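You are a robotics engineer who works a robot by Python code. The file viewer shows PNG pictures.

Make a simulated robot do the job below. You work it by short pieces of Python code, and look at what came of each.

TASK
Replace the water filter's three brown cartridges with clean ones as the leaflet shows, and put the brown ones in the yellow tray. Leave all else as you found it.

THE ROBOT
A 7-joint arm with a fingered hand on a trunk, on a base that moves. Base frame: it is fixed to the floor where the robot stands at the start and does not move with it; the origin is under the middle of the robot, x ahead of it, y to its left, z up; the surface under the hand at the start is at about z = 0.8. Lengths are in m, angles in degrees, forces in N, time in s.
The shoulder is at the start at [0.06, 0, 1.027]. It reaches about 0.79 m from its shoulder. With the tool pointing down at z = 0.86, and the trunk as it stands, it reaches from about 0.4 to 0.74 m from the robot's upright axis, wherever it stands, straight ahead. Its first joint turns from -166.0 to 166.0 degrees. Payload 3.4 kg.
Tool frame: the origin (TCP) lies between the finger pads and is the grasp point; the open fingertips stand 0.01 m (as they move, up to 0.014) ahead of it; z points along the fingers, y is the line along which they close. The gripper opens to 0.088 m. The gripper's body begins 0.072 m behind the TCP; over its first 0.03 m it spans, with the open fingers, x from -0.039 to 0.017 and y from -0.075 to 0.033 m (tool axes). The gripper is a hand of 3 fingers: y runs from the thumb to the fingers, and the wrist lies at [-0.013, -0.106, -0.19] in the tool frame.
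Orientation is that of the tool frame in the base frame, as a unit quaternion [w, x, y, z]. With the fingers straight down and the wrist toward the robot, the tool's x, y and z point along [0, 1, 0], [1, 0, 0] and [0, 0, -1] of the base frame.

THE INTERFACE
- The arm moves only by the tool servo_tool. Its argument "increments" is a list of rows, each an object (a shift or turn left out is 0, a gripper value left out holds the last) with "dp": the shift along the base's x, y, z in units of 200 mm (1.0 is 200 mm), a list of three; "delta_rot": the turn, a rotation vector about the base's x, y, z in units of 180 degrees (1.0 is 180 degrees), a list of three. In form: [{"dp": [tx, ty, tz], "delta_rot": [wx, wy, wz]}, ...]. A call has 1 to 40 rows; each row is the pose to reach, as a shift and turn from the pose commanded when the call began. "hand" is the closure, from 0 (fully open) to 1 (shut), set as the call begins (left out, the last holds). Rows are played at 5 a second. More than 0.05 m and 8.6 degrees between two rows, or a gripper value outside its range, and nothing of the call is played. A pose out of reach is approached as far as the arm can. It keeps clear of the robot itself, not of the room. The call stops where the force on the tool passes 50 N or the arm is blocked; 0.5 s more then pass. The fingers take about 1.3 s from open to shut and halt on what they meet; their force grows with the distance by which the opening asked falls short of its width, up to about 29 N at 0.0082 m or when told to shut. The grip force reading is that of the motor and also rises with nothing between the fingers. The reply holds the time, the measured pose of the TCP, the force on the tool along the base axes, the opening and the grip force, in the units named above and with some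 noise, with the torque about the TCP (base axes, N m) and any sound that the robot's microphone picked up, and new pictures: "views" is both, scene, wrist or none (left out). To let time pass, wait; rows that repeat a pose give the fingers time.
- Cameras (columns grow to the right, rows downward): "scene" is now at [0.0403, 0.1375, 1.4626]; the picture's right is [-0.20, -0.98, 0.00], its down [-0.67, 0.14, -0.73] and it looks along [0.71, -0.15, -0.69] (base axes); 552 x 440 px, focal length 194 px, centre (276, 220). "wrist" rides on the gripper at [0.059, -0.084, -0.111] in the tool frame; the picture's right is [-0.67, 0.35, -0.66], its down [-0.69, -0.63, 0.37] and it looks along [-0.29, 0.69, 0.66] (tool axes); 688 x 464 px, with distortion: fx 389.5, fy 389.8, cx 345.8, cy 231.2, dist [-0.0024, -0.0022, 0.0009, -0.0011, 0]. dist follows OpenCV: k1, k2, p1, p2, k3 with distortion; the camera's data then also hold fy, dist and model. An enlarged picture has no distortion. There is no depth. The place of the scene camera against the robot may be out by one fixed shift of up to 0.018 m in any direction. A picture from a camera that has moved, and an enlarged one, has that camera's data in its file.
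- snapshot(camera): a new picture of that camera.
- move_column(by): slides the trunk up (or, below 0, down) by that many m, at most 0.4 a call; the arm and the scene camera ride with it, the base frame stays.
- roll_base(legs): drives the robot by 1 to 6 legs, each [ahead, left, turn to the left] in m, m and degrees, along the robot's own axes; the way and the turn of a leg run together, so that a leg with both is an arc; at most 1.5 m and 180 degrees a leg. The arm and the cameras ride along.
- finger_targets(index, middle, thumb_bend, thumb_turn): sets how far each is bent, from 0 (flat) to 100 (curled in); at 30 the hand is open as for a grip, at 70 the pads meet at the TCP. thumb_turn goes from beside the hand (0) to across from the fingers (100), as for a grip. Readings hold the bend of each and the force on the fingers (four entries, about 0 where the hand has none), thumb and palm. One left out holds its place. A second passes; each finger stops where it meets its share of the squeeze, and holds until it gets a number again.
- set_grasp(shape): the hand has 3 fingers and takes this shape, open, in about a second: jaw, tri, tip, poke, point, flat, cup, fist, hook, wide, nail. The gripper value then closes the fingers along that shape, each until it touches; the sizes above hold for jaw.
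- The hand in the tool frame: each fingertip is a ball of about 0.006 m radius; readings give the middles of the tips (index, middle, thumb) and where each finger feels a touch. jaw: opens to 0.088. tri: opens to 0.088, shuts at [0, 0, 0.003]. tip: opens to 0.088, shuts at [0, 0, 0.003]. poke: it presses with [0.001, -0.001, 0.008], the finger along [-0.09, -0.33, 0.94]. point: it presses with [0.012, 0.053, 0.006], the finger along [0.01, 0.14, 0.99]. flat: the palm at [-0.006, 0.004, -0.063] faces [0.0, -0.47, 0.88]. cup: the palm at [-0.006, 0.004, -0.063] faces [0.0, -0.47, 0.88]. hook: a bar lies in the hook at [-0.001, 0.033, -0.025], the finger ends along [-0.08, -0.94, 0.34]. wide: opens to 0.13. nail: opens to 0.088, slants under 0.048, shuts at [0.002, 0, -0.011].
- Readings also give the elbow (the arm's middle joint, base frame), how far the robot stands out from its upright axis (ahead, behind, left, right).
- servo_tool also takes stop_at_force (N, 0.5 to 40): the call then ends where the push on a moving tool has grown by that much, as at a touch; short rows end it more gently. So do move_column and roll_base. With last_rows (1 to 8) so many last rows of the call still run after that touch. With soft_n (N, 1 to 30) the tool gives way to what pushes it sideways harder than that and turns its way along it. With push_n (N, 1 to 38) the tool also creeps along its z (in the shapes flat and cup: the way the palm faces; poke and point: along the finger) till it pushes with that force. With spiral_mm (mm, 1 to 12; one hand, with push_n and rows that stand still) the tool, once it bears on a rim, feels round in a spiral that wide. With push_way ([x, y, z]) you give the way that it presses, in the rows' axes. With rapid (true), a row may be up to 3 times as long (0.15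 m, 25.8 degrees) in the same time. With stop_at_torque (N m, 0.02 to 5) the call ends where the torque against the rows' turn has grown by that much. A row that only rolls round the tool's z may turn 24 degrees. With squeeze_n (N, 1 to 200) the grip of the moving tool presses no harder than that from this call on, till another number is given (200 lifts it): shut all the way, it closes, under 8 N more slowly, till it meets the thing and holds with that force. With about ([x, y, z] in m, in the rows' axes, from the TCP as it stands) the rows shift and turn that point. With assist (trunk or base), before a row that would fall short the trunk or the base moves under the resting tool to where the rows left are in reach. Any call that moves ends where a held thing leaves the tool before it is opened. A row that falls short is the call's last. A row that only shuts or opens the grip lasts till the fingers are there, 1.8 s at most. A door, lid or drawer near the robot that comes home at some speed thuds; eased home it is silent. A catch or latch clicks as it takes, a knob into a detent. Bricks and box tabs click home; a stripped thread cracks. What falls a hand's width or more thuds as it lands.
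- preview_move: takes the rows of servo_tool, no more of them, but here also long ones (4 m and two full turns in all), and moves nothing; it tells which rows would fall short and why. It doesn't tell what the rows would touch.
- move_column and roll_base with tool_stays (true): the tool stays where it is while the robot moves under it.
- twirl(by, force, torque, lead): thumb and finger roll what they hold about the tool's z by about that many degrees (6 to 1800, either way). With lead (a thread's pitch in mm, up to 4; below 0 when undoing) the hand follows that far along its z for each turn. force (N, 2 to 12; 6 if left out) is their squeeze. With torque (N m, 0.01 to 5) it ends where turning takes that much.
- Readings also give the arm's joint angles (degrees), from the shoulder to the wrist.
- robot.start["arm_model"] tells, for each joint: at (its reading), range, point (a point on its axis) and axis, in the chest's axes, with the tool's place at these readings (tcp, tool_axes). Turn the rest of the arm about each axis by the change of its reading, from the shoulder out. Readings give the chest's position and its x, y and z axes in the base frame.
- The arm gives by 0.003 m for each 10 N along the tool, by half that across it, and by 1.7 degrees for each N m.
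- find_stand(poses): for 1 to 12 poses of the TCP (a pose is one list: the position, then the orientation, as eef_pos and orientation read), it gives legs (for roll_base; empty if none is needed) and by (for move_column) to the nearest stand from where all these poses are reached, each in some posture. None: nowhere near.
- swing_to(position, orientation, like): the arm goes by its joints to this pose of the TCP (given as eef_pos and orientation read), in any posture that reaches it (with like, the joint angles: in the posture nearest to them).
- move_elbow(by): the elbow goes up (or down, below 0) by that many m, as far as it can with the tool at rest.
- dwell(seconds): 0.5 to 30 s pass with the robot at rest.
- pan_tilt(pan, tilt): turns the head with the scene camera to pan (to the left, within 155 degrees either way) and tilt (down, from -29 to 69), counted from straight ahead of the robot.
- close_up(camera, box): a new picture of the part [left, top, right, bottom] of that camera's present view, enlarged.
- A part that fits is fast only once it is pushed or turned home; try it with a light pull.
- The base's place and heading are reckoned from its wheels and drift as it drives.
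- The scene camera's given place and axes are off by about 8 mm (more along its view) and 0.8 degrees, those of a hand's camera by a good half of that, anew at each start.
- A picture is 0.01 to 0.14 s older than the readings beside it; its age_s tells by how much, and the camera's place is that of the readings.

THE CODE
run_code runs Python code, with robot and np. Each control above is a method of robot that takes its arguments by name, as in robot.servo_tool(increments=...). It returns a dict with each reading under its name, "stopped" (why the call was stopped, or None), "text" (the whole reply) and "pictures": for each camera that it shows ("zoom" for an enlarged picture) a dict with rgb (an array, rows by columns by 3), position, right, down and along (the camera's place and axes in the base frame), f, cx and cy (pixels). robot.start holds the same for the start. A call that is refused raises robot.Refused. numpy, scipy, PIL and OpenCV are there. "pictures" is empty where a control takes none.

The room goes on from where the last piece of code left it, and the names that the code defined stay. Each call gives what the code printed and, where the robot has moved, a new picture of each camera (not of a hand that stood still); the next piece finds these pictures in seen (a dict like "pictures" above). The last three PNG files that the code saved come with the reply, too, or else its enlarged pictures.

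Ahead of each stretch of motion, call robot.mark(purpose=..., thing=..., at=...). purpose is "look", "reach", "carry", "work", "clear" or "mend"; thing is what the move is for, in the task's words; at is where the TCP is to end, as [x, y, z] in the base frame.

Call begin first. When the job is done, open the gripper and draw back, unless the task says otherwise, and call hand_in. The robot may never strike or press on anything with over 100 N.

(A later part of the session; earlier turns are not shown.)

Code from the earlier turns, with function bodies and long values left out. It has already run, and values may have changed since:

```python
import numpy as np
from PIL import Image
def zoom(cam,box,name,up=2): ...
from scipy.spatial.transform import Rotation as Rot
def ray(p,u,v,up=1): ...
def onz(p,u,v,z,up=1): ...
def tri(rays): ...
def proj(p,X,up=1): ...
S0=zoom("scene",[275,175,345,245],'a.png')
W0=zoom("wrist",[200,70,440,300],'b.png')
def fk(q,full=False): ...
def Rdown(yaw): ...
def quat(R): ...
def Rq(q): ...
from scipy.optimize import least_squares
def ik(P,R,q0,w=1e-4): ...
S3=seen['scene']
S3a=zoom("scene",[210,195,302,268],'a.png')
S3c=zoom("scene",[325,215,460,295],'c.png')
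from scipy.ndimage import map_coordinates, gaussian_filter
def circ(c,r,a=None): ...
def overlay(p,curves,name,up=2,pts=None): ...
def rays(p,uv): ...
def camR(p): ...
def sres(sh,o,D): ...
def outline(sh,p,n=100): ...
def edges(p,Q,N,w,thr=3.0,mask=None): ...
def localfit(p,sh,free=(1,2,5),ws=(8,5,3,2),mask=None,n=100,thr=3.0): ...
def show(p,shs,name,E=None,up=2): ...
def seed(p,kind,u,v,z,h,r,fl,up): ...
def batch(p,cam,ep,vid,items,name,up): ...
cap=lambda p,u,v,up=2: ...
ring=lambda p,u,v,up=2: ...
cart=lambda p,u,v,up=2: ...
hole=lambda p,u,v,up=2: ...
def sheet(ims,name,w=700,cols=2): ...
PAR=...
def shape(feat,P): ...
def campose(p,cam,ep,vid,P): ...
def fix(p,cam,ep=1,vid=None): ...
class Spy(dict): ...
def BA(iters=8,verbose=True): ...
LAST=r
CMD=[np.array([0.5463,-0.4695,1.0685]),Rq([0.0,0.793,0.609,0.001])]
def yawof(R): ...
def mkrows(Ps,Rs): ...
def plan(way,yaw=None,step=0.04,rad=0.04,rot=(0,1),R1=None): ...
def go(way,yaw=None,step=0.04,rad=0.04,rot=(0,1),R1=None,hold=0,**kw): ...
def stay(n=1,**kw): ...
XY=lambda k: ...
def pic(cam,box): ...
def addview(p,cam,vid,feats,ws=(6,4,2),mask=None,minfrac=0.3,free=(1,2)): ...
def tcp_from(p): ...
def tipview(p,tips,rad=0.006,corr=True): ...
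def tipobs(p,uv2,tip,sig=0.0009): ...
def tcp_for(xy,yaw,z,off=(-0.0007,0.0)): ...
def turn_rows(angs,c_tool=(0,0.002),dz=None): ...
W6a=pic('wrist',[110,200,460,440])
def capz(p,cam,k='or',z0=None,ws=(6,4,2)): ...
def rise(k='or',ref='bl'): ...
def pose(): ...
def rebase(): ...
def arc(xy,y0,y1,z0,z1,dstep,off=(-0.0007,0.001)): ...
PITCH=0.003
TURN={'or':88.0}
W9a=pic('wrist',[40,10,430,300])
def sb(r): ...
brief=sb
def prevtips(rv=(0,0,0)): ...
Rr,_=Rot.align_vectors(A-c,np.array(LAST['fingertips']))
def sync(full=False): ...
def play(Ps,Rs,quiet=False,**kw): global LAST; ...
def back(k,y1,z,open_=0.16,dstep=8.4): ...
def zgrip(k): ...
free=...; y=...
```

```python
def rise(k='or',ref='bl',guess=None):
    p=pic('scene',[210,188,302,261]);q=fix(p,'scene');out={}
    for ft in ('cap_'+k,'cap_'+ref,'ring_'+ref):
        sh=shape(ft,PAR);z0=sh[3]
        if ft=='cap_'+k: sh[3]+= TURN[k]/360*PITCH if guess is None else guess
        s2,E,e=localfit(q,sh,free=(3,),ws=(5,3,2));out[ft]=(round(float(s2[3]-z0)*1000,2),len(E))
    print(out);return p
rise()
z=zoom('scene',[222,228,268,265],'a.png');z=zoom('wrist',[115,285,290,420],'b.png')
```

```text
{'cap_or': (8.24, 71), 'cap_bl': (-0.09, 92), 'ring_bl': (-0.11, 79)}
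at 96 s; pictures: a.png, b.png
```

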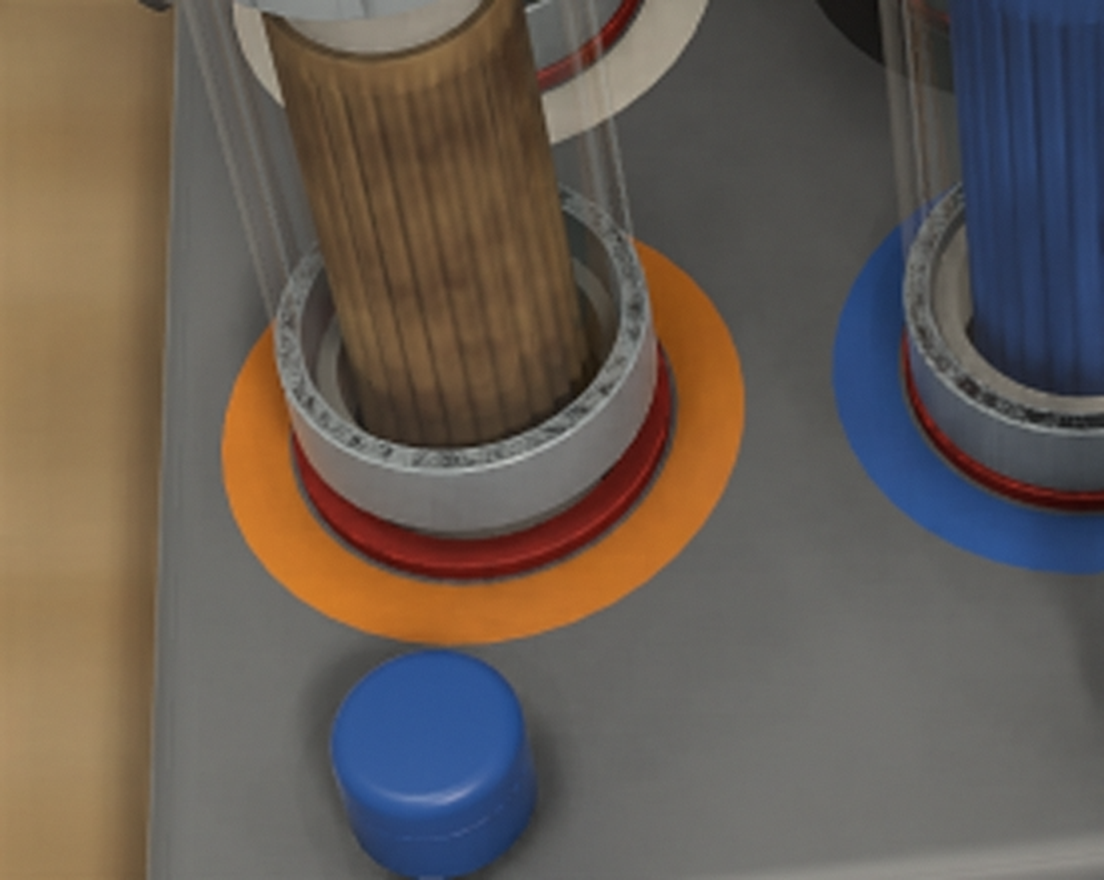

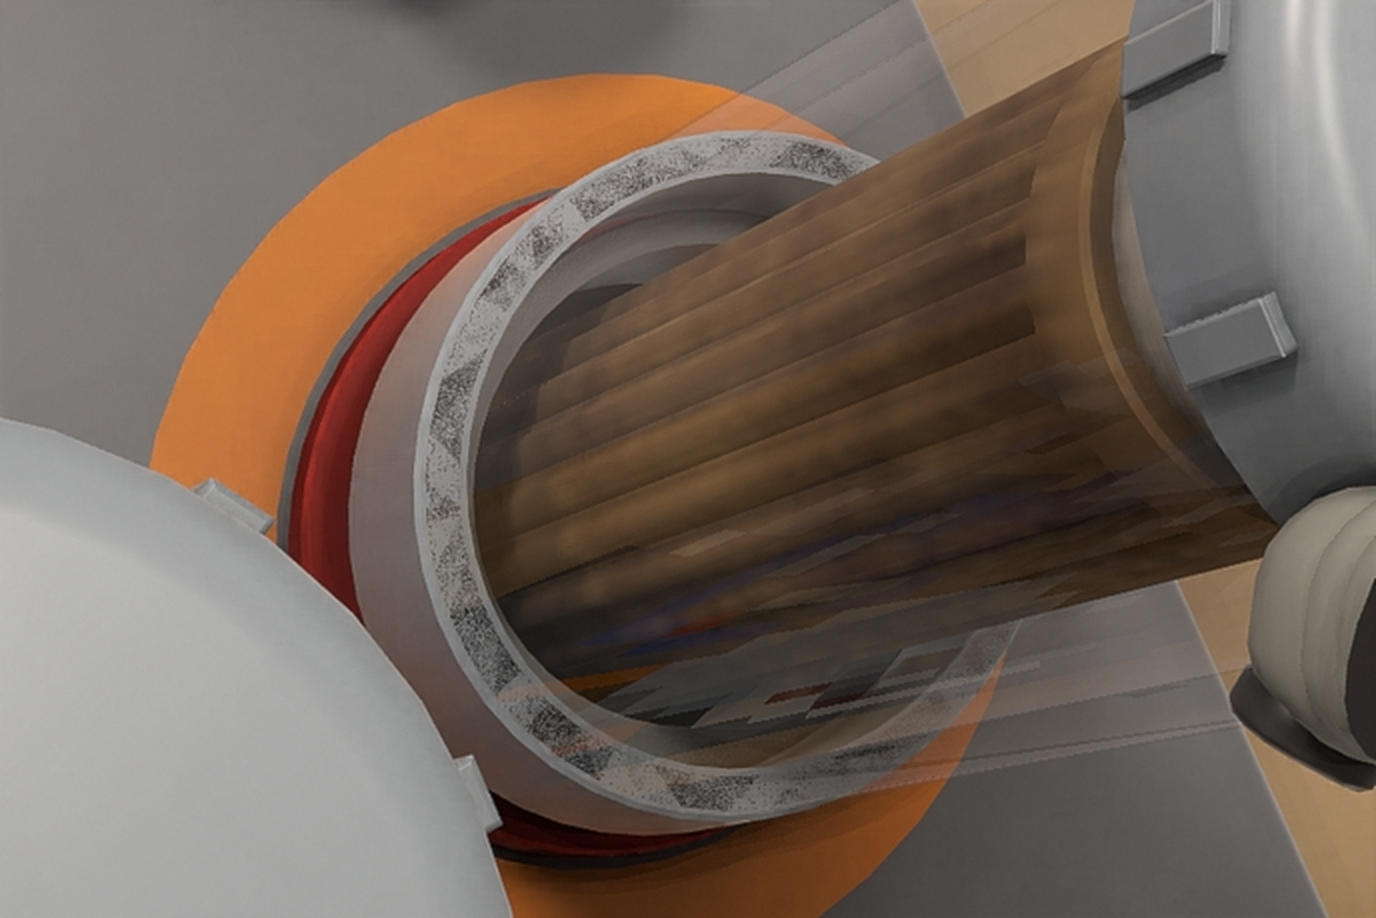

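```python
robot.mark(purpose="work", thing="housing on the orange ring", at=[float(x) for x in tcp_for(XY('or'),20,0.988)])
free=False
for s_ in range(2):
    r=back('or',-70,zgrip('or'))
    r=stay(1,hand=1.0,squeeze_n=18)
    y=-70
    for k in range(2):
        z=zgrip('or')
        Ps,Rs=arc(XY('or'),y,y+90,z+0.0035,z+0.0035+PITCH/4,8.2)
        r=play(Ps+Ps[-1:],Rs+Rs[-1:],stop_at_torque=0.3)
        y+=90;TURN['or']+=90
        if r['stopped'] or r['ft_force'][2]>-2.6: free=True;break
    if free: break
print(TURN,TURN['or']/120,pose()[0],CMD[0]);S9=rise()
```

```text
t 103.1 stop  | pos [0.658, -0.0912, 0.9813] yaw -69.9 z-ax [0.006 0.001] | F [-0.1, 0.0, 0.3] mean None M [0.03, -0.02, 0.0] | w 0.0766 ff [0.0, 0.0, 0.0] touch None
t 104.9 stop  | pos [0.6585, -0.0911, 0.9811] yaw -69.8 z-ax [0.006 0.001] | F [0.8, -1.1, 0.1] mean [-0.01, -0.41, -0.01] M [0.02, -0.01, 0.01] | w 0.0507 ff [9.0, 4.9, 13.4] touch [[0.0034, 0.0273, 0.0025], [-0.0086, 0.0268, 0.0026], [-0.0002, -0.0296, 0.003]]
t 107.9 stop  | pos [0.6568, -0.0904, 0.9837] yaw 20.0 z-ax [-0.001 -0.002] | F [3.0, 3.4, -7.6] mean None M [0.03, -0.04, -0.05] | w 0.0488 ff [11.8, 7.7, 15.8] touch [[0.0053, 0.0269, 0.004], [-0.0082, 0.0275, 0.0032], [0.0003, -0.028, 0.0034]]
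t 111.5 stop  | pos [0.6554, -0.0934, 0.9877] yaw 110.3 z-ax [0.001 0.006] | F [-0.1, -0.9, -1.6] mean None M [0.03, 0.02, 0.01] | w 0.0487 ff [11.3, 7.0, 17.3] touch [[0.0048, 0.0269, 0.0024], [-0.0079, 0.0273, 0.0032], [0.0012, -0.03, 0.0029]]
{'or': 1168.0} 9.733333333333333 [ 0.6558 -0.0924  0.9858] [ 0.6566 -0.0935  0.9864]
{'cap_or': (11.65, 33), 'cap_bl': (-0.13, 89), 'ring_bl': (-0.06, 77)}
at 111 s; pictures: scene, wrist, 198_zoom.png
```

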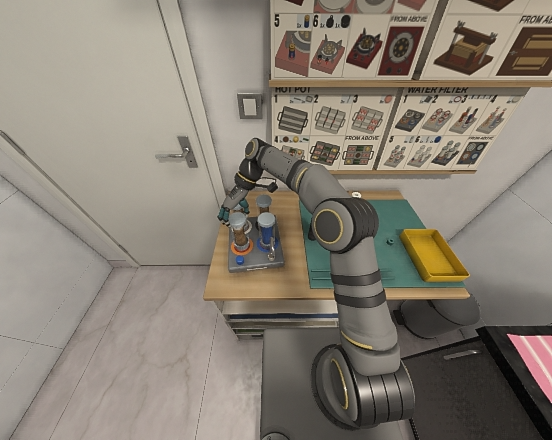

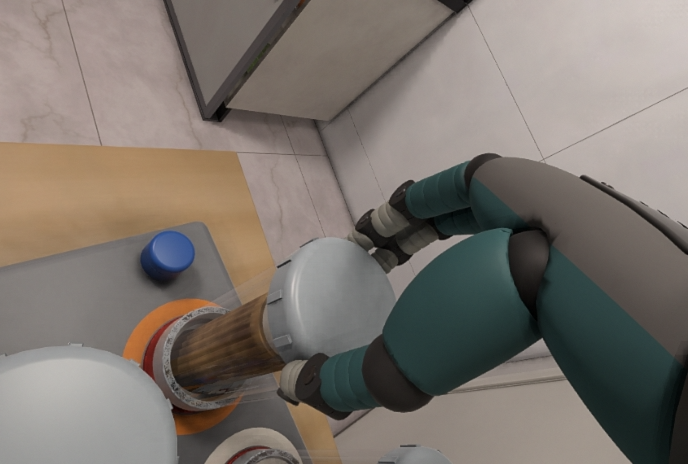

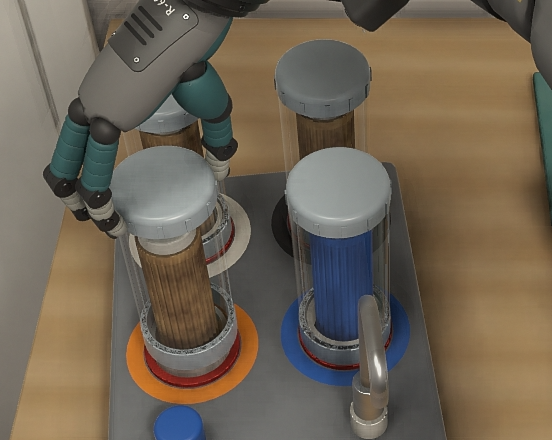

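```python
def fitshow(p,cam,shs,frees,ws=(5,3,2),masks=None,vid=None):
    q=fix(p,cam,1,vid);out=[];Es=[]
    for i,(sh,fr) in enumerate(zip(shs,frees)):
        s2,E,e=localfit(q,sh,free=fr,ws=ws,mask=None if masks is None else masks[i]);print(np.round(s2[1:],4),len(E),round(e,2));out.append(s2);Es.append(E)
    return out,show(q,out,None,np.concatenate(Es))
x,y=XY('wh')
o,i1=fitshow(W9a,'wrist',[['c',x,y,0.857,0,0.0278,0],['c',x,y,0.857,0,0.0243,0],['c',x,y,0.856,0,0.0205,0]],[(3,5)]*3,vid='W9',ws=(3,2,2))
x,y=XY('or')
o,i2=fitshow(W6a,'wrist',[['c',x,y,0.857,0,0.0278,0],['c',x,y,0.857,0,0.0243,0],['c',x,y,0.856,0,0.0205,0],['c',x,y,0.843,0,0.0278,0]],[(3,5)]*4,vid='W6',ws=(3,2,2))
i1.crop((100,400,650,860)).resize((1100,920)).save('a.png');i2.crop((50,300,650,880)).resize((1200,1160)).save('b.png')
```

```text
[ 0.749  -0.1049  0.8598  0.      0.0277  0.    ] 75 0.23
[ 0.749  -0.1049  0.8588  0.      0.0248  0.    ] 68 0.43
[ 0.749  -0.1049  0.8578  0.      0.0204  0.    ] 67 0.2
[ 0.6569 -0.0923  0.8592  0.      0.0284  0.    ] 74 0.19
[ 0.6569 -0.0923  0.8596  0.      0.0244  0.    ] 74 0.15
[ 0.6569 -0.0923  0.8575  0.      0.0204  0.    ] 66 0.18
[ 0.6569 -0.0923  0.8438  0.      0.0283  0.    ] 60 0.24
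at 111 s; pictures: a.png, b.png
```

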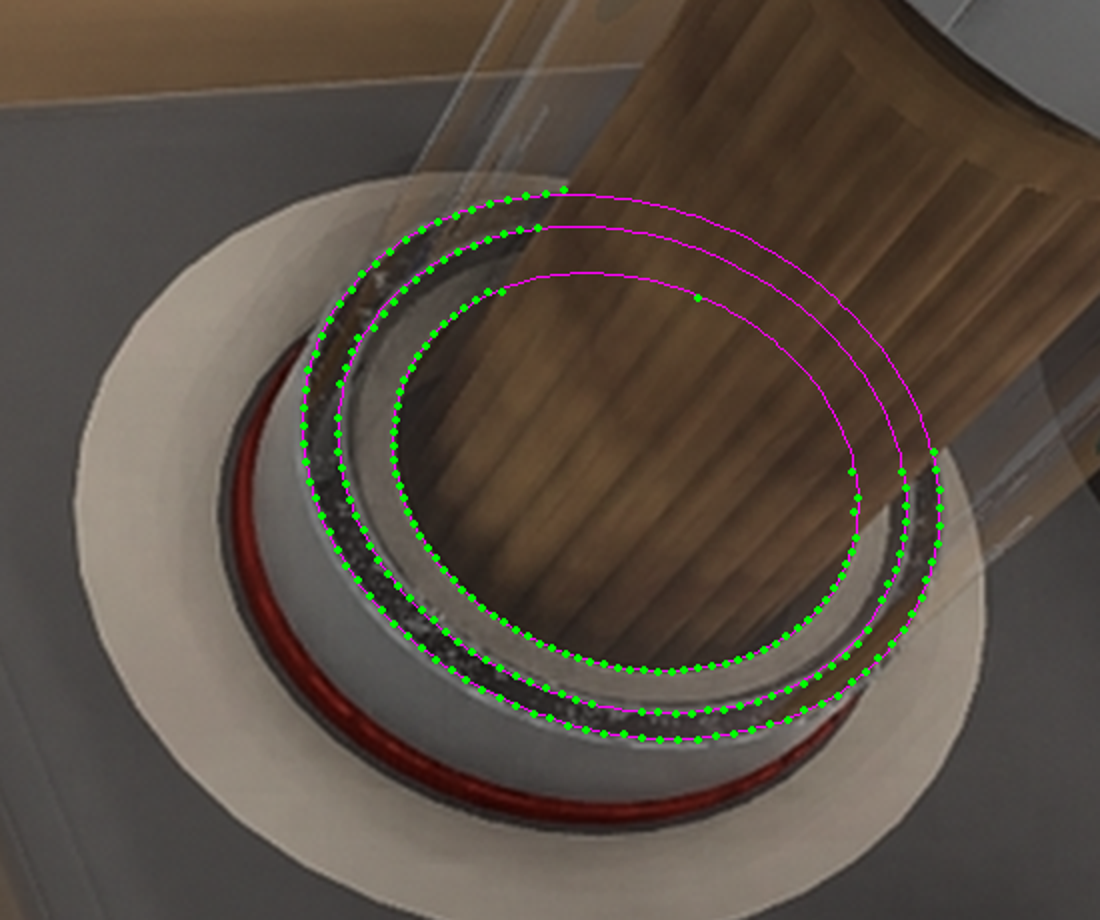

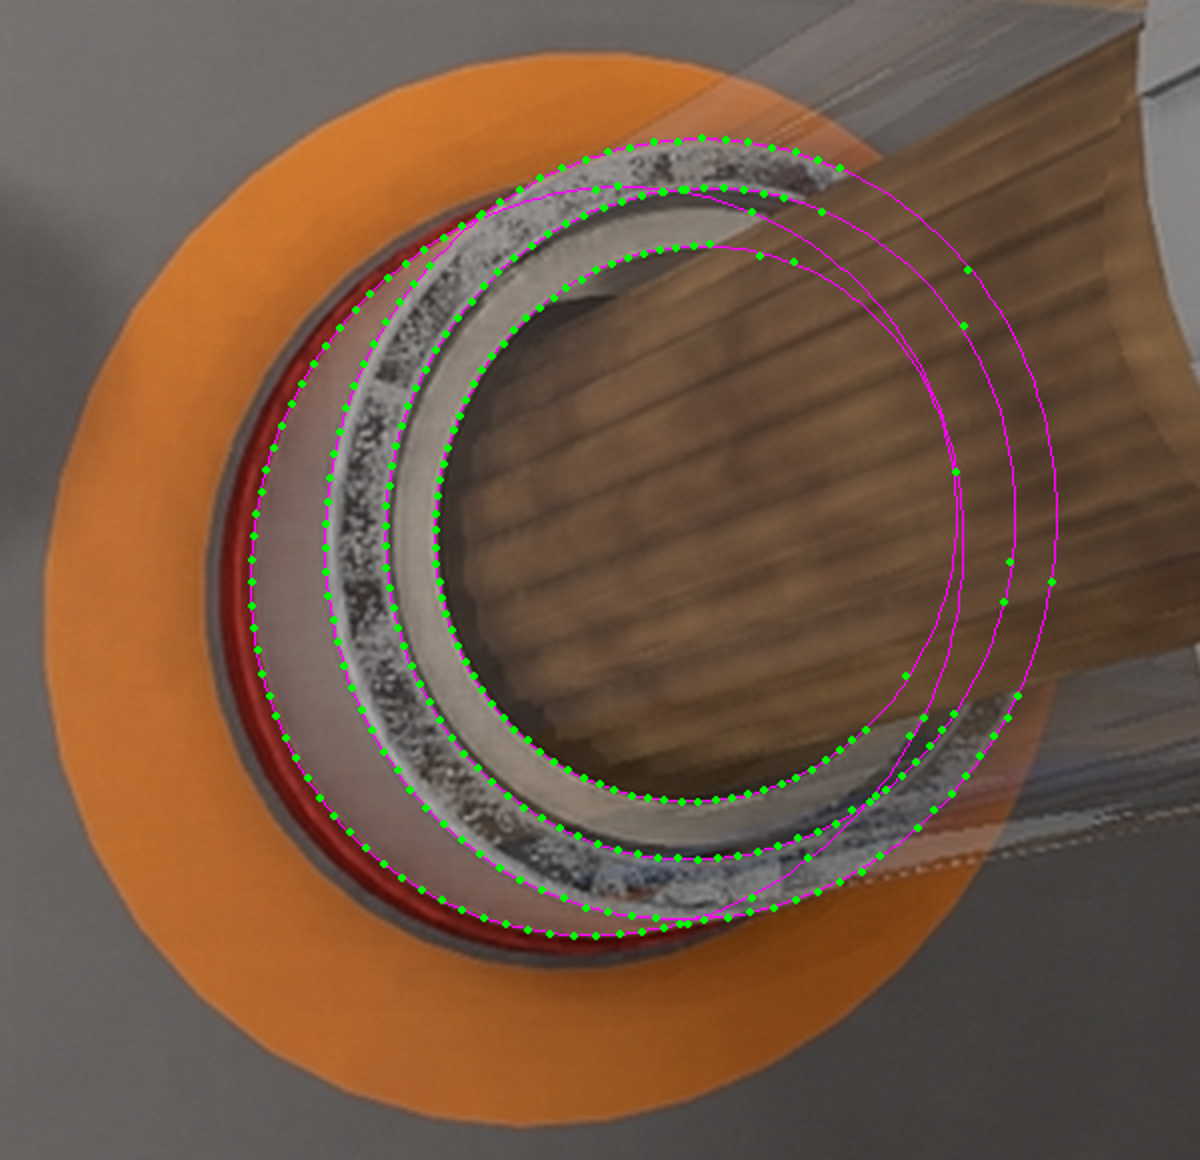

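```python
HH=0.1354
BODY={'housing':[('s',0,0.0147,0.0285,0.0026),('s',0.1196,0.0158,0.0284,0.0003),('c',0.1196,0,0.0244,0)],
      'cart':[('s',0,0.1121,0.018,0.0007),('c',0,0,0.0072,0)]}
def parts(body,X):
    u=np.array([X[3],X[4],1.]);u/=np.linalg.norm(u)
    return [[k,*(np.array(X[:3])-d*u),h,r,fl,X[3],X[4]] for k,d,h,r,fl in BODY[body]]
def bodyfit(body,views,X0,ws=(10,6,4,2,2),sig=(.01,.01,.01,.05,.05),name=None,use=None):
    X=np.array(X0,float);X0=X.copy();Qs=[fix(p,c) for p,c in views]
    for w in ws:
        obs=[]
        for q in Qs:
            for i,sh in enumerate(parts(body,X)):
                if use is not None and i not in use: continue
                Q,N=outline(sh,q,100);E=edges(q,Q,N,w)
                if len(E)>5: obs.append((q,i,E,rays(q,E)@camR(q).T))
        def f(x):
            pp=parts(body,x);return np.concatenate([sres(pp[i],q['position'],D)*q['f'] for q,i,E,D in obs]+[(x-X0)/np.array(sig)])
        so=least_squares(f,X,loss='cauchy',f_scale=max(.4,w/6),x_scale=[1e-3]*3+[1e-2]*2);X=so.x
    k=0;ims=[];rep=[]
    for q in Qs:
        Es=[np.zeros((0,2))]
        for q2,i,E,D in obs:
            if q2 is q:
                res=so.fun[k:k+len(E)];k+=len(E);Es.append(E[np.abs(res)<.8]);rep.append(int((np.abs(res)<.8).sum()))
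        ims.append(show(q,parts(body,X),None,np.concatenate(Es)))
    if name: sheet(ims,name)
    L={'housing':HH,'cart':0.1121}.get(body,0)
    print(body,'top',X[:3],'tilt deg',np.round(np.degrees(X[3:]),2),'bottom',X[:3]-L*np.array([X[3],X[4],1]),'inliers',rep)
    return X
def boxfor(cam,pts,margin=8):
    p=fix(robot.snapshot(camera=cam)['pictures'][cam],cam);uv=proj(p,np.array(pts));H,W=p['rgb'].shape[:2]
    lo=np.maximum(uv.min(0)-margin,0);hi=np.minimum(uv.max(0)+margin,[W,H]);c=(lo+hi)/2;sz=np.maximum(hi-lo,[W/6,H/6])
    lo=np.clip(c-sz/2,0,np.array([W,H])-sz);return [*lo,*(lo+sz)]
def look(cam,top,h,r,margin=8):
    top=np.array(top[:3]);return pic(cam,boxfor(cam,np.r_[circ(top,r),circ(top-[0,0,h],r)],margin))
def inhand(X,PR):
    P,R=PR;return R.T@(X[:3]-P),R.T@np.array([X[3],X[4],1.])
def fromhand(ih,PR):
    P,R=PR;u=R@ih[1];return np.r_[P+R@ih[0],u[0]/u[2],u[1]/u[2]]
PR=pose();X0=[PR[0][0],PR[0][1],0.991,0,0]
vs=[(look('wrist',X0,HH,.032),'wrist'),(look('scene',X0,HH,.032),'scene')]
X=bodyfit('housing',vs,X0,name='a.png');IH=inhand(X,PR);print(IH,XY('or'))
```

```text
housing top [ 0.6573 -0.094   0.9924] tilt deg [ 0.22 -0.98] bottom [ 0.6567 -0.0917  0.857 ] inliers [33, 68, 69, 50, 39, 24]
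(array([-0.0008, -0.002 , -0.0066]), array([ 0.0031, -0.0153, -1.    ])) [ 0.6569 -0.0923]
at 111 s; pictures: a.png
```

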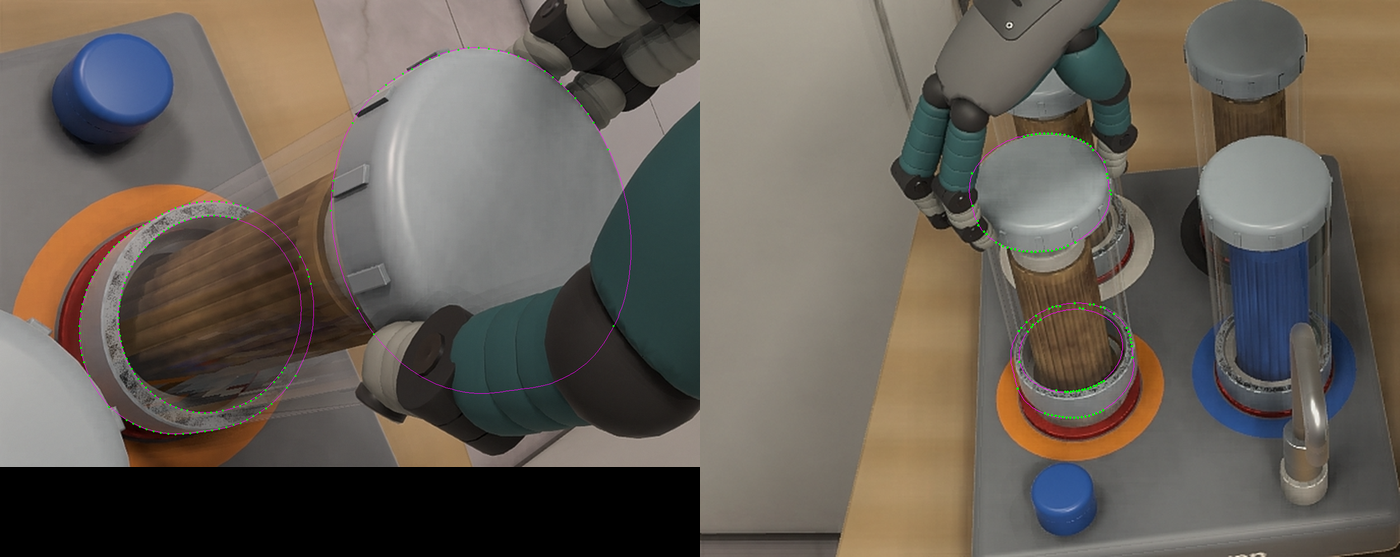

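```python
ZM=PAR['new_z']-PAR['new_h'];print('mat z',ZM)
q=fix(S3a,'scene',1,'S3');print('plate BR',onz(q,790,245,0.838,2),'FR',onz(q,890,800,0.838,2),'FL',onz(q,215,865,.838,2))
print('spout base',onz(q,737,765,0.84,2))
print('spout top',tri([ray(q,733,507,2),ray(fix(S0,'scene',0,'S0'),757,408,2),ray(fix(W0,'wrist',0,'W0'),880,792,2)]))
print('spout end',tri([ray(q,757,722,2),ray(fix(S0,'scene',0,'S0'),794,565,2)]))
q=fix(S3,'scene',1,'S3');print('mat BL',onz(q,299,200,ZM),'FL',onz(q,309.5,288,ZM),'table FL',onz(q,204,299,0.804))
q=fix(S3c,'scene',1,'S3');print('rail',onz(q,0,560,ZM+.005,2),onz(q,540,557,ZM+.005,2),'holder',onz(q,533,338,ZM,2))
St=pic('scene',[392,218,484,291]);q=fix(St,'scene')
Image.fromarray(St['rgb']).resize((1104,880),Image.LANCZOS).save('a.png')
```

```text
mat z 0.8095883056224124
plate BR [ 0.7762 -0.2572  0.838 ] FR [ 0.5517 -0.2256  0.838 ] FL [ 0.5834 -0.0318  0.838 ]
spout base [ 0.574  -0.1849  0.84  ]
spout top (array([ 0.5747, -0.1853,  0.9669]), [0.0008026914025793723, 0.0017377849521626456, 0.0021396831859148333])
spout end (array([ 0.5184, -0.1771,  0.9542]), [0.00013347796747078375, 0.0001334779674706159])
mat BL [ 0.87   -0.4004  0.8096] FL [ 0.4484 -0.2839  0.8096] table FL [0.5078 0.0595 0.804 ]
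rail [ 0.4944 -0.3609  0.8146] [ 0.4328 -0.589   0.8146] holder [ 0.5361 -0.6658  0.8096]
at 111 s; pictures: a.png
```

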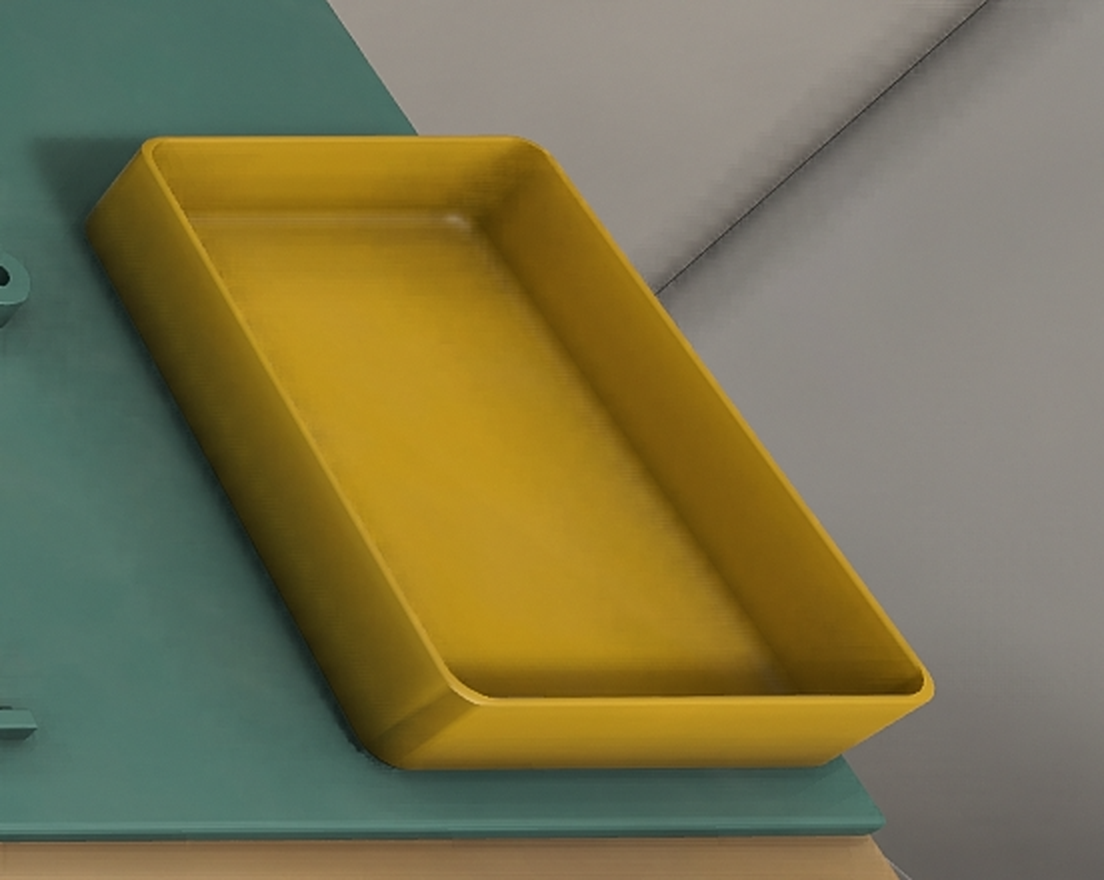

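```python
PARK=np.array([0.570,-0.274]);ZT=0.8045
def line(z1,yaw,step=0.02,xy=None):
    xy=CMD[0][:2] if xy is None else xy
    return plan([[*xy,z1]],yaw,step=step)
def chain(segs):
    keep=[CMD[0].copy(),CMD[1].copy()];Ps=[];Rs=[]
    for f in segs:
        a,b=f();Ps+=a;Rs+=b;CMD[:]=[a[-1],b[-1]]
    CMD[:]=keep;return Ps,Rs
o=XY('or')
Ps,Rs=plan([[*o,1.0],[*o,1.145],[*PARK,1.145],[*PARK,0.945]],-5,step=0.025,rad=0.035,rot=(0.02,0.65))
print(len(Ps),robot.preview_move(increments=mkrows(Ps,Rs))['text'])
print(np.c_[np.array(Ps),[yawof(R) for R in Rs]])
```

```text
25 every row is in reach
fingertips at the last pose, as now bent (base frame): [[0.6, -0.272, 0.942], [0.599, -0.286, 0.942], [0.538, -0.27, 0.942]]
[[  0.6568  -0.0929   0.9934 110.    ]
 [  0.6569  -0.0923   1.0096 105.7143]
 [  0.6569  -0.0923   1.0328  97.7778]
 [  0.6569  -0.0923   1.056   89.8413]
 [  0.6569  -0.0923   1.0792  81.9048]
 [  0.6569  -0.0923   1.1024  73.9683]
 [  0.656   -0.0943   1.1253  66.0317]
 [  0.6494  -0.1081   1.1418  58.0952]
 [  0.6396  -0.1286   1.145   50.1587]
 [  0.6296  -0.1495   1.145   42.2222]
 [  0.6195  -0.1704   1.145   34.2857]
 [  0.6095  -0.1914   1.145   26.3492]
 [  0.5995  -0.2123   1.145   18.4127]
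 [  0.5895  -0.2332   1.145   10.4762]
 [  0.5796  -0.254    1.1434   2.5397]
 [  0.5718  -0.2701   1.1299  -5.    ]
 [  0.57    -0.274    1.1074  -5.    ]
 [  0.57    -0.274    1.0842  -5.    ]
 [  0.57    -0.274    1.061   -5.    ]
 [  0.57    -0.274    1.0378  -5.    ]
 [  0.57    -0.274    1.0146  -5.    ]
 [  0.57    -0.274    0.9914  -5.    ]
 [  0.57    -0.274    0.9682  -5.    ]
 [  0.57    -0.274    0.952   -5.    ]
 [  0.57    -0.274    0.945   -5.    ]]
at 111 s; pictures: scene, wrist
```

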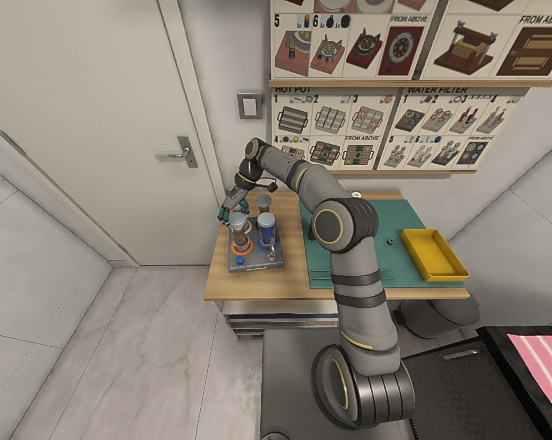

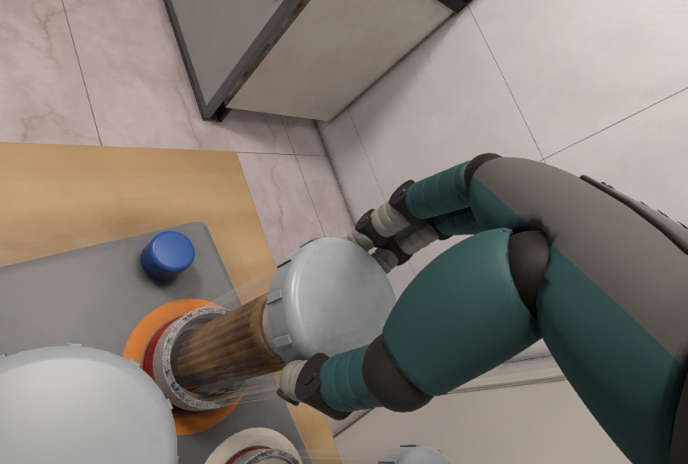

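```python
robot.mark(purpose="carry", thing="housing from the orange ring", at=[*map(float,PARK),0.933])
Ps,Rs=plan([[*o,1.0],[*o,1.145],[*PARK,1.145],[*PARK,0.943]],-5,step=0.02,rad=0.035,rot=(0.02,0.65))
r=play(Ps,Rs)
PR=pose();X0=fromhand(IH,PR)
vs=[(look('wrist',X0,HH,.032),'wrist')]
X=bodyfit('housing',vs,X0,name='a.png');IH=inhand(X,PR);print(IH)
```

```text
t 118.4 stop  | pos [0.5705, -0.2749, 0.9429] yaw -4.6 z-ax [0.    0.003] | F [0.0, 0.4, -0.9] mean None M [0.0, 0.02, 0.0] | w 0.0482 ff [10.9, 6.7, 17.2] touch [[0.0046, 0.0271, 0.0024], [-0.0086, 0.0268, 0.0037], [-0.0003, -0.0294, 0.0036]]
housing top [ 0.5703 -0.2777  0.9472] tilt deg [-0.38 -0.62] bottom [ 0.5712 -0.2762  0.8118] inliers [47, 18, 31]
(array([-0.0025,  0.0002, -0.0043]), array([-0.0061, -0.0069, -1.    ]))
at 118 s; pictures: scene, wrist, a.png
```

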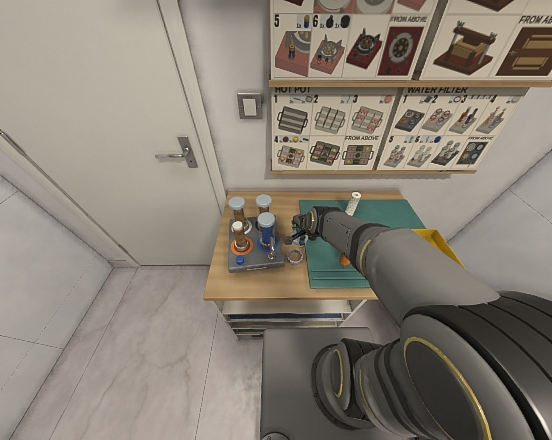

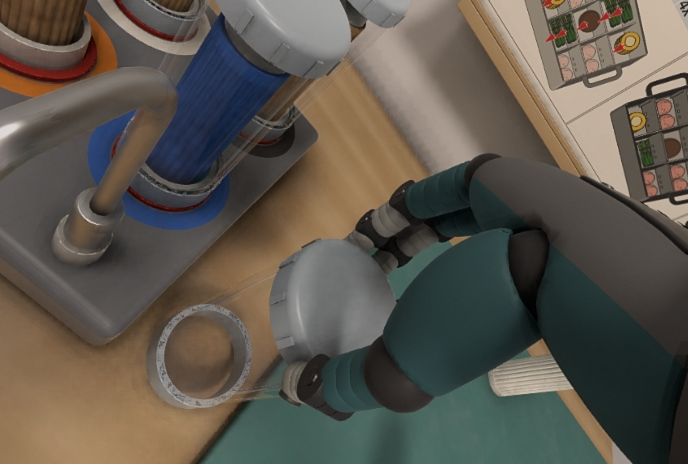

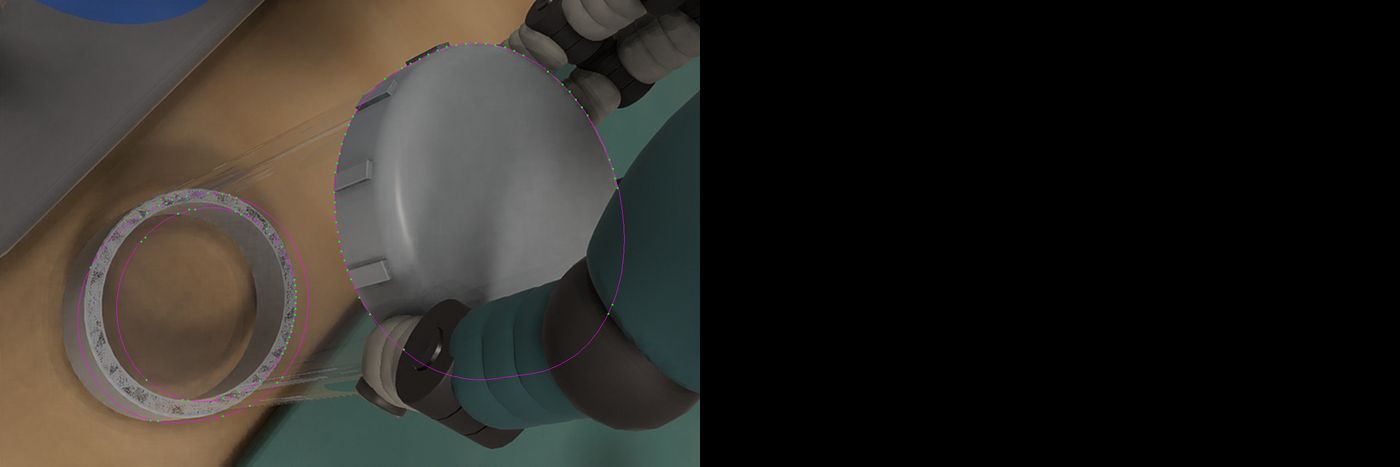

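```python
def gradmap(q):
    if '_gx' not in q:
        g=gaussian_filter(q['rgb'].astype(float),(1.5,1.5,0));q['_gy'],q['_gx']=np.gradient(g,axis=(0,1))
    return q['_gx'],q['_gy']
def score(q,shs,cap=4.):
    gx,gy=gradmap(q);t=0
    for sh in shs:
        Q,N=outline(sh,q,60);u=np.clip(np.round(Q[:,0]).astype(int),0,gx.shape[1]-1);v=np.clip(np.round(Q[:,1]).astype(int),0,gx.shape[0]-1)
        t+=np.minimum(np.linalg.norm(gx[v,u]*N[:,:1]+gy[v,u]*N[:,1:],axis=1),cap).mean()
    return t
def tiltsearch(body,views,X0,rng=0.06,st=0.006,use=None):
    Qs=[fix(p,c) for p,c in views];best=(-1,None)
    for ax in np.arange(-rng,rng+1e-9,st):
        for ay in np.arange(-rng,rng+1e-9,st):
            X=np.r_[X0[:3],X0[3]+ax,X0[4]+ay];pp=parts(body,X);pp=pp if use is None else [pp[i] for i in use]
            sc=sum(score(q,pp) for q in Qs)
            if sc>best[0]: best=(sc,X)
    return best[1]
def heldfit(body,X0,cams=('wrist','scene'),name='a.png'):
    L,rr={'housing':(HH,.036),'cart':(.1121,.026)}[body]
    vs=[(look(c,X0,L,rr),c) for c in cams]
    X=tiltsearch(body,vs,np.array(X0,float),use=[1,2] if body=='housing' else [0])
    return bodyfit(body,vs,X,ws=(6,4,3,2,2),sig=(.003,.003,.002,.05,.05),name=name)
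X=heldfit('housing',fromhand((np.array([-0.001,-0.0015,-0.0064]),np.array([0,0,-1.])),PR));IH=inhand(X,PR);print(IH)
```

```text
housing top [ 0.5693 -0.2773  0.9485] tilt deg [-0.07 -2.35] bottom [ 0.5695 -0.2717  0.8131] inliers [45, 95, 90, 44, 91, 99]
(array([-0.0022, -0.0008, -0.0056]), array([-0.0359,  0.001 , -1.0002]))
at 118 s; pictures: a.png
```

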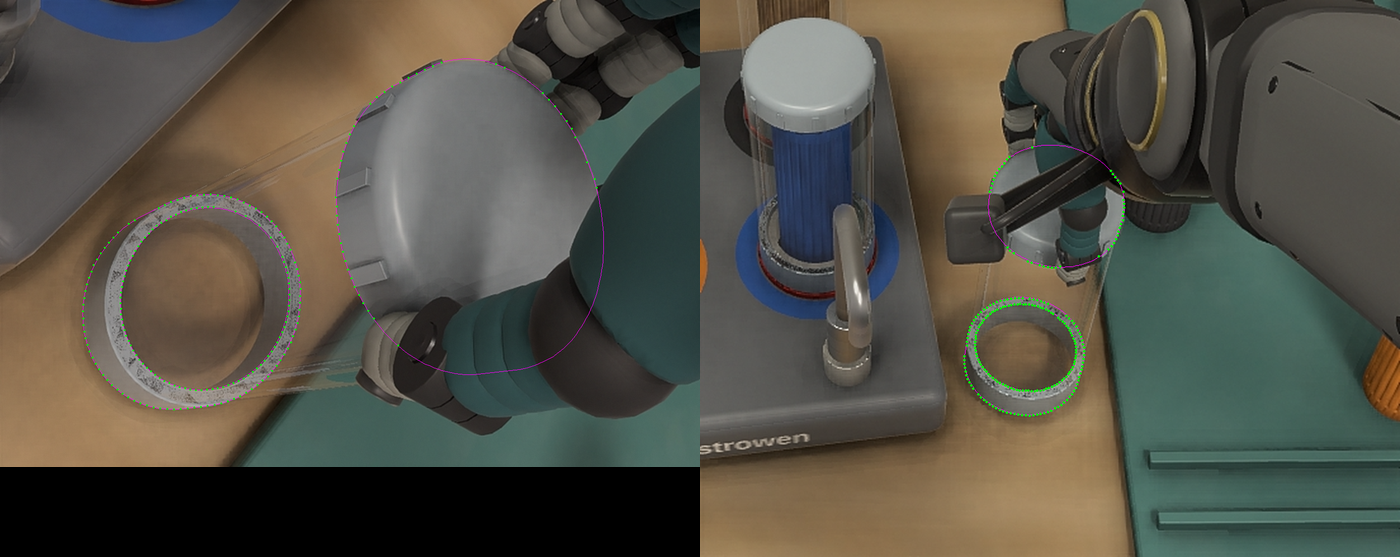

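```python
def handpose(ih,bottom,yaw,L):
    R0=Rdown(yaw);u=R0@ih[1];u/=np.linalg.norm(u);ax=np.cross(u,[0,0,1.]);R=Rot.from_rotvec(ax).as_matrix()@R0
    return np.array(bottom,float)+[0,0,L]-R@ih[0],R
def down(dz,step=0.002,**kw):
    n=int(np.ceil(dz/step));return play([CMD[0]-[0,0,dz*(i+1)/n] for i in range(n)],[CMD[1]]*n,**kw)
P1,R1=handpose(IH,[*PARK,ZT+0.005],-5,HH)
Ps=[P1-[0,0,d] for d in np.arange(0,0.0121,0.0015)]
r=play(Ps,[R1]*len(Ps),stop_at_force=3)
PR=pose();print(fromhand(IH,PR))
```

```text
t 121.0 stop stopped in row 9: the force on the tool changed by as much as was aske | pos [0.5697, -0.2731, 0.9298] yaw -4.8 z-ax [-0.001 -0.034] | F [0.1, -0.2, -0.4] mean None M [0.05, -0.02, 0.03] | w 0.0482 ff [11.1, 7.8, 17.4] touch [[0.0044, 0.0268, 0.0032], [-0.0089, 0.0272, 0.0039], [-0.0003, -0.0282, 0.0037]]
[ 0.5693 -0.2752  0.9348 -0.0033 -0.0034]
at 121 s; pictures: scene, wrist
```

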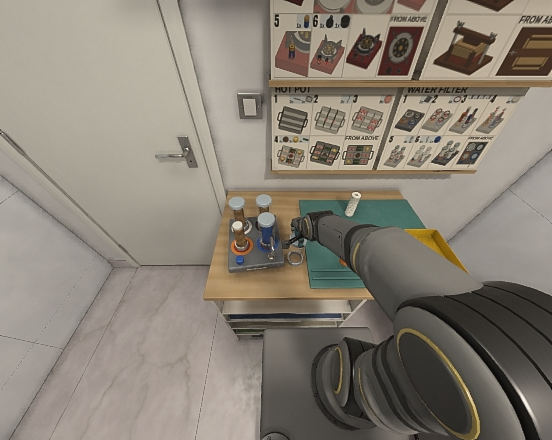

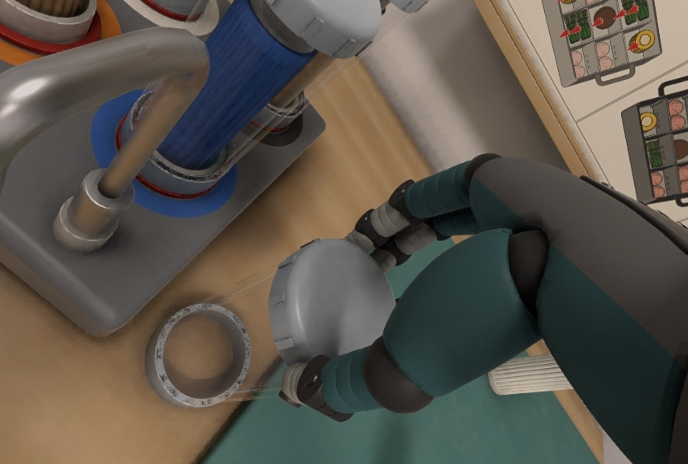

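```python
robot.mark(purpose="clear", thing="housing from the orange ring", at=[float(x) for x in CMD[0]])
r=stay(1,hand=0.16)
Xp=heldfit('housing',[*PARK,0.9352,0,0],name='a.png')
D1=pic('scene',[214,212,268,255]);Image.fromarray(D1['rgb']).resize((1104,880),Image.LANCZOS).save('b.png')
```

```text
t 122.1 stop  | pos [0.5696, -0.2731, 0.9301] yaw -4.9 z-ax [-0.001 -0.034] | F [-0.1, -0.3, 0.0] mean [-0.12, 0.08, -0.32] M [0.01, -0.02, 0.01] | w 0.0756 ff [0.0, 0.0, 0.0] touch None
housing top [ 0.5692 -0.2738  0.9348] tilt deg [-0.19  0.09] bottom [ 0.5696 -0.274   0.7994] inliers [50, 90, 98, 45, 88, 98]
at 122 s; pictures: scene, wrist, a.png, b.png
```

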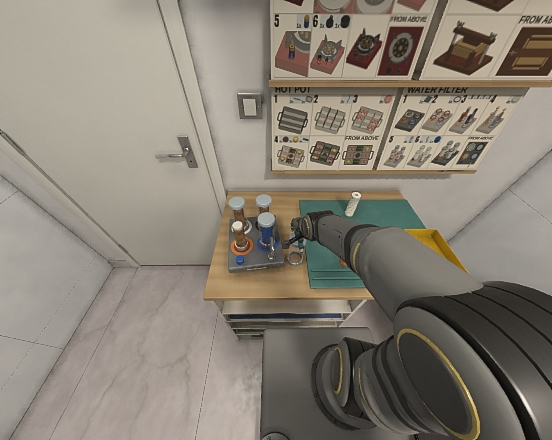

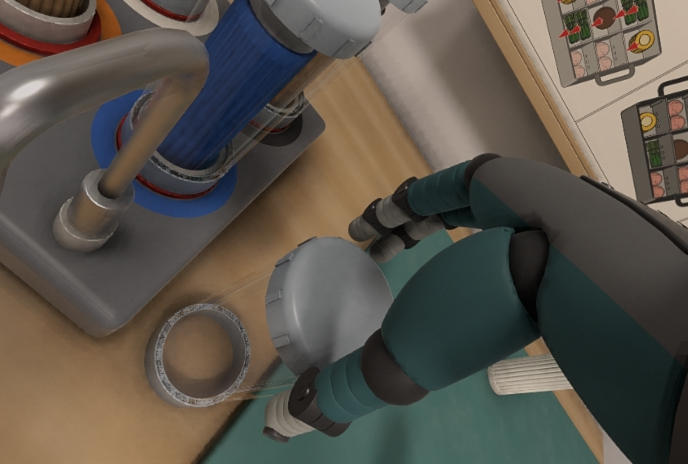

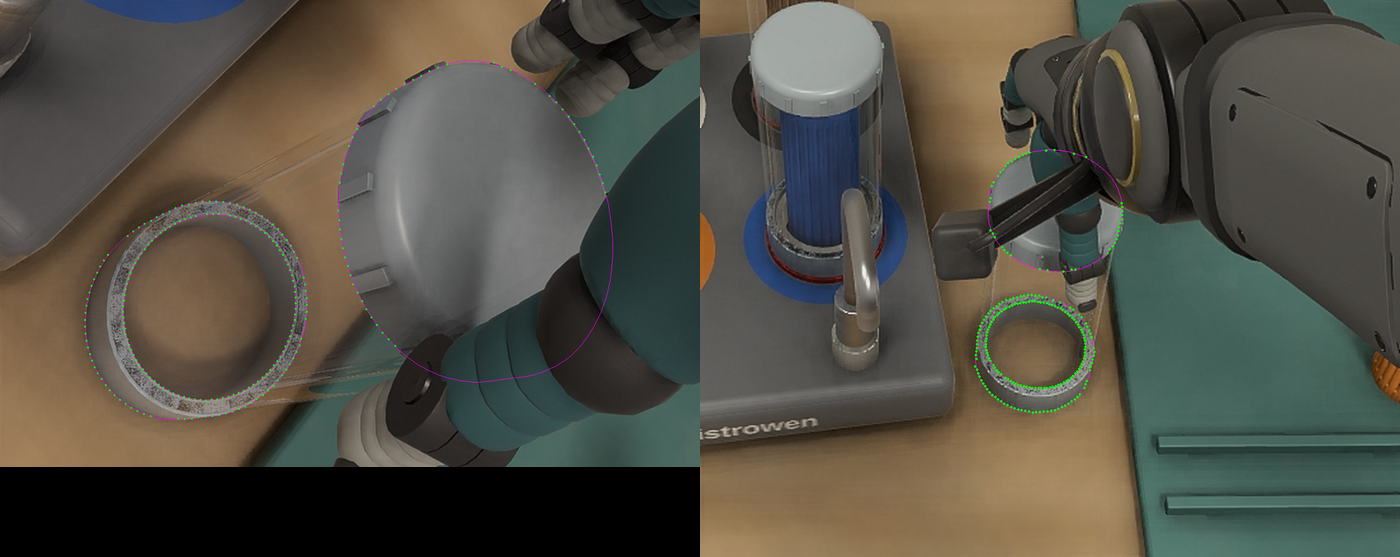

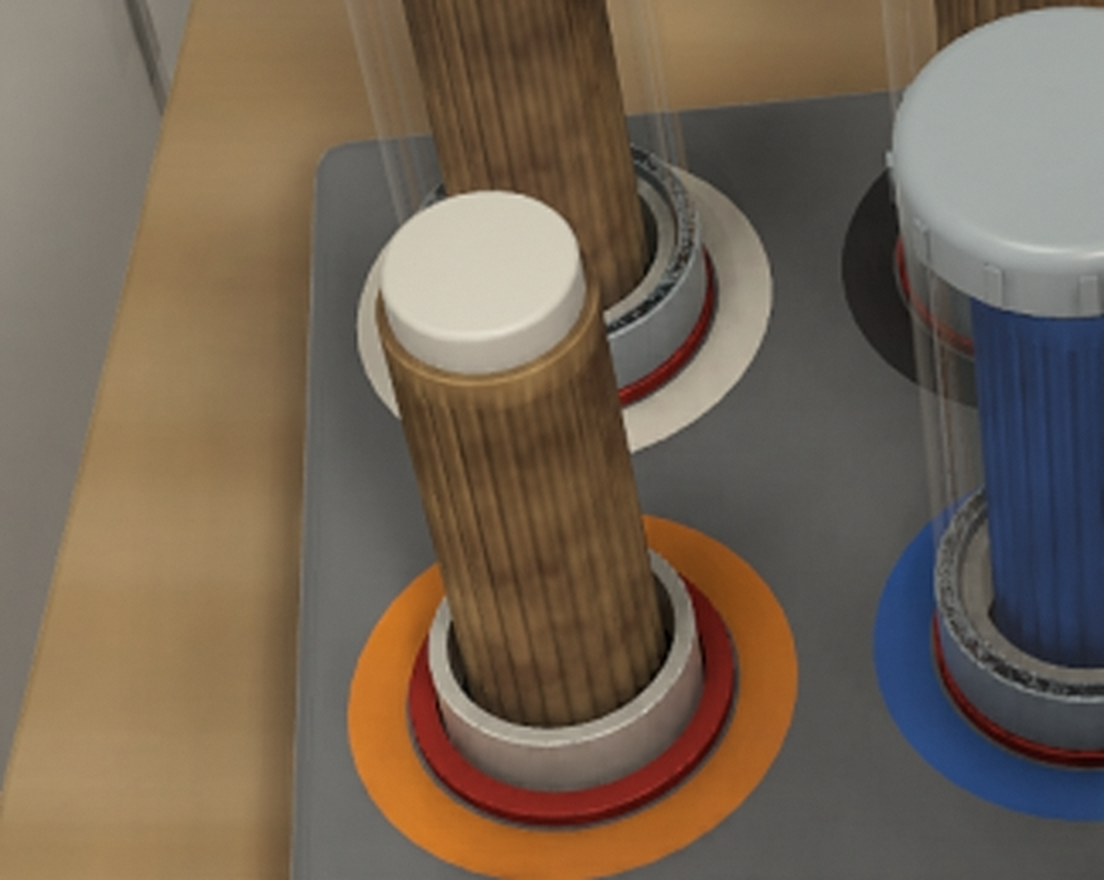

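```python
ZT=0.7994;HP={'or':Xp}
x,y=XY('or')
sh=seed(fix(D1,'scene'),'s',481,263,0.960,0.008,0.016,0.0007,2);print(sh)
o_,i1=fitshow(D1,'scene',[sh],[(1,2,4,5)],ws=(8,5,3,2))
sh=o_[0];o_,i1=fitshow(D1,'scene',[['s',x,y,0.960,sh[4],sh[5],.0007],['c',x,y,0.952,0,.018,0],['c',x,y,0.8577,0,.0238,0]],[(3,4,5),(3,),(3,5)],ws=(8,5,3,2));i1.save('a.png')
robot.mark(purpose="reach", thing="disc on the brown cartridge at the orange ring", at=[float(x),float(y),0.975])
r=go([[*CMD[0][:2],1.02],[x,y,1.02],[x,y,0.985]],20,step=0.035,rad=0.03,rot=(0.1,0.9))
```

```text
['s', np.float64(0.6566420370778205), np.float64(-0.0926273229932808), 0.96, 0.008, 0.016, 0.0007]
[ 0.6568 -0.0922  0.96    0.009   0.0159  0.0007] 94 0.19
[ 0.6569 -0.0923  0.9599  0.0091  0.0159  0.0007] 96 0.27
[ 0.6569 -0.0923  0.954   0.      0.018   0.    ] 36 0.45
[ 0.6569 -0.0923  0.8603  0.      0.0226  0.    ] 41 0.47
t 124.9 stop  | pos [0.6571, -0.0933, 0.9849] yaw 19.5 z-ax [-0.003  0.002] | F [0.5, 0.6, 0.1] mean None M [-0.03, -0.01, 0.01] | w 0.0756 ff [0.1, 0.0, 0.0] touch None
at 125 s; pictures: scene, wrist, a.png
```

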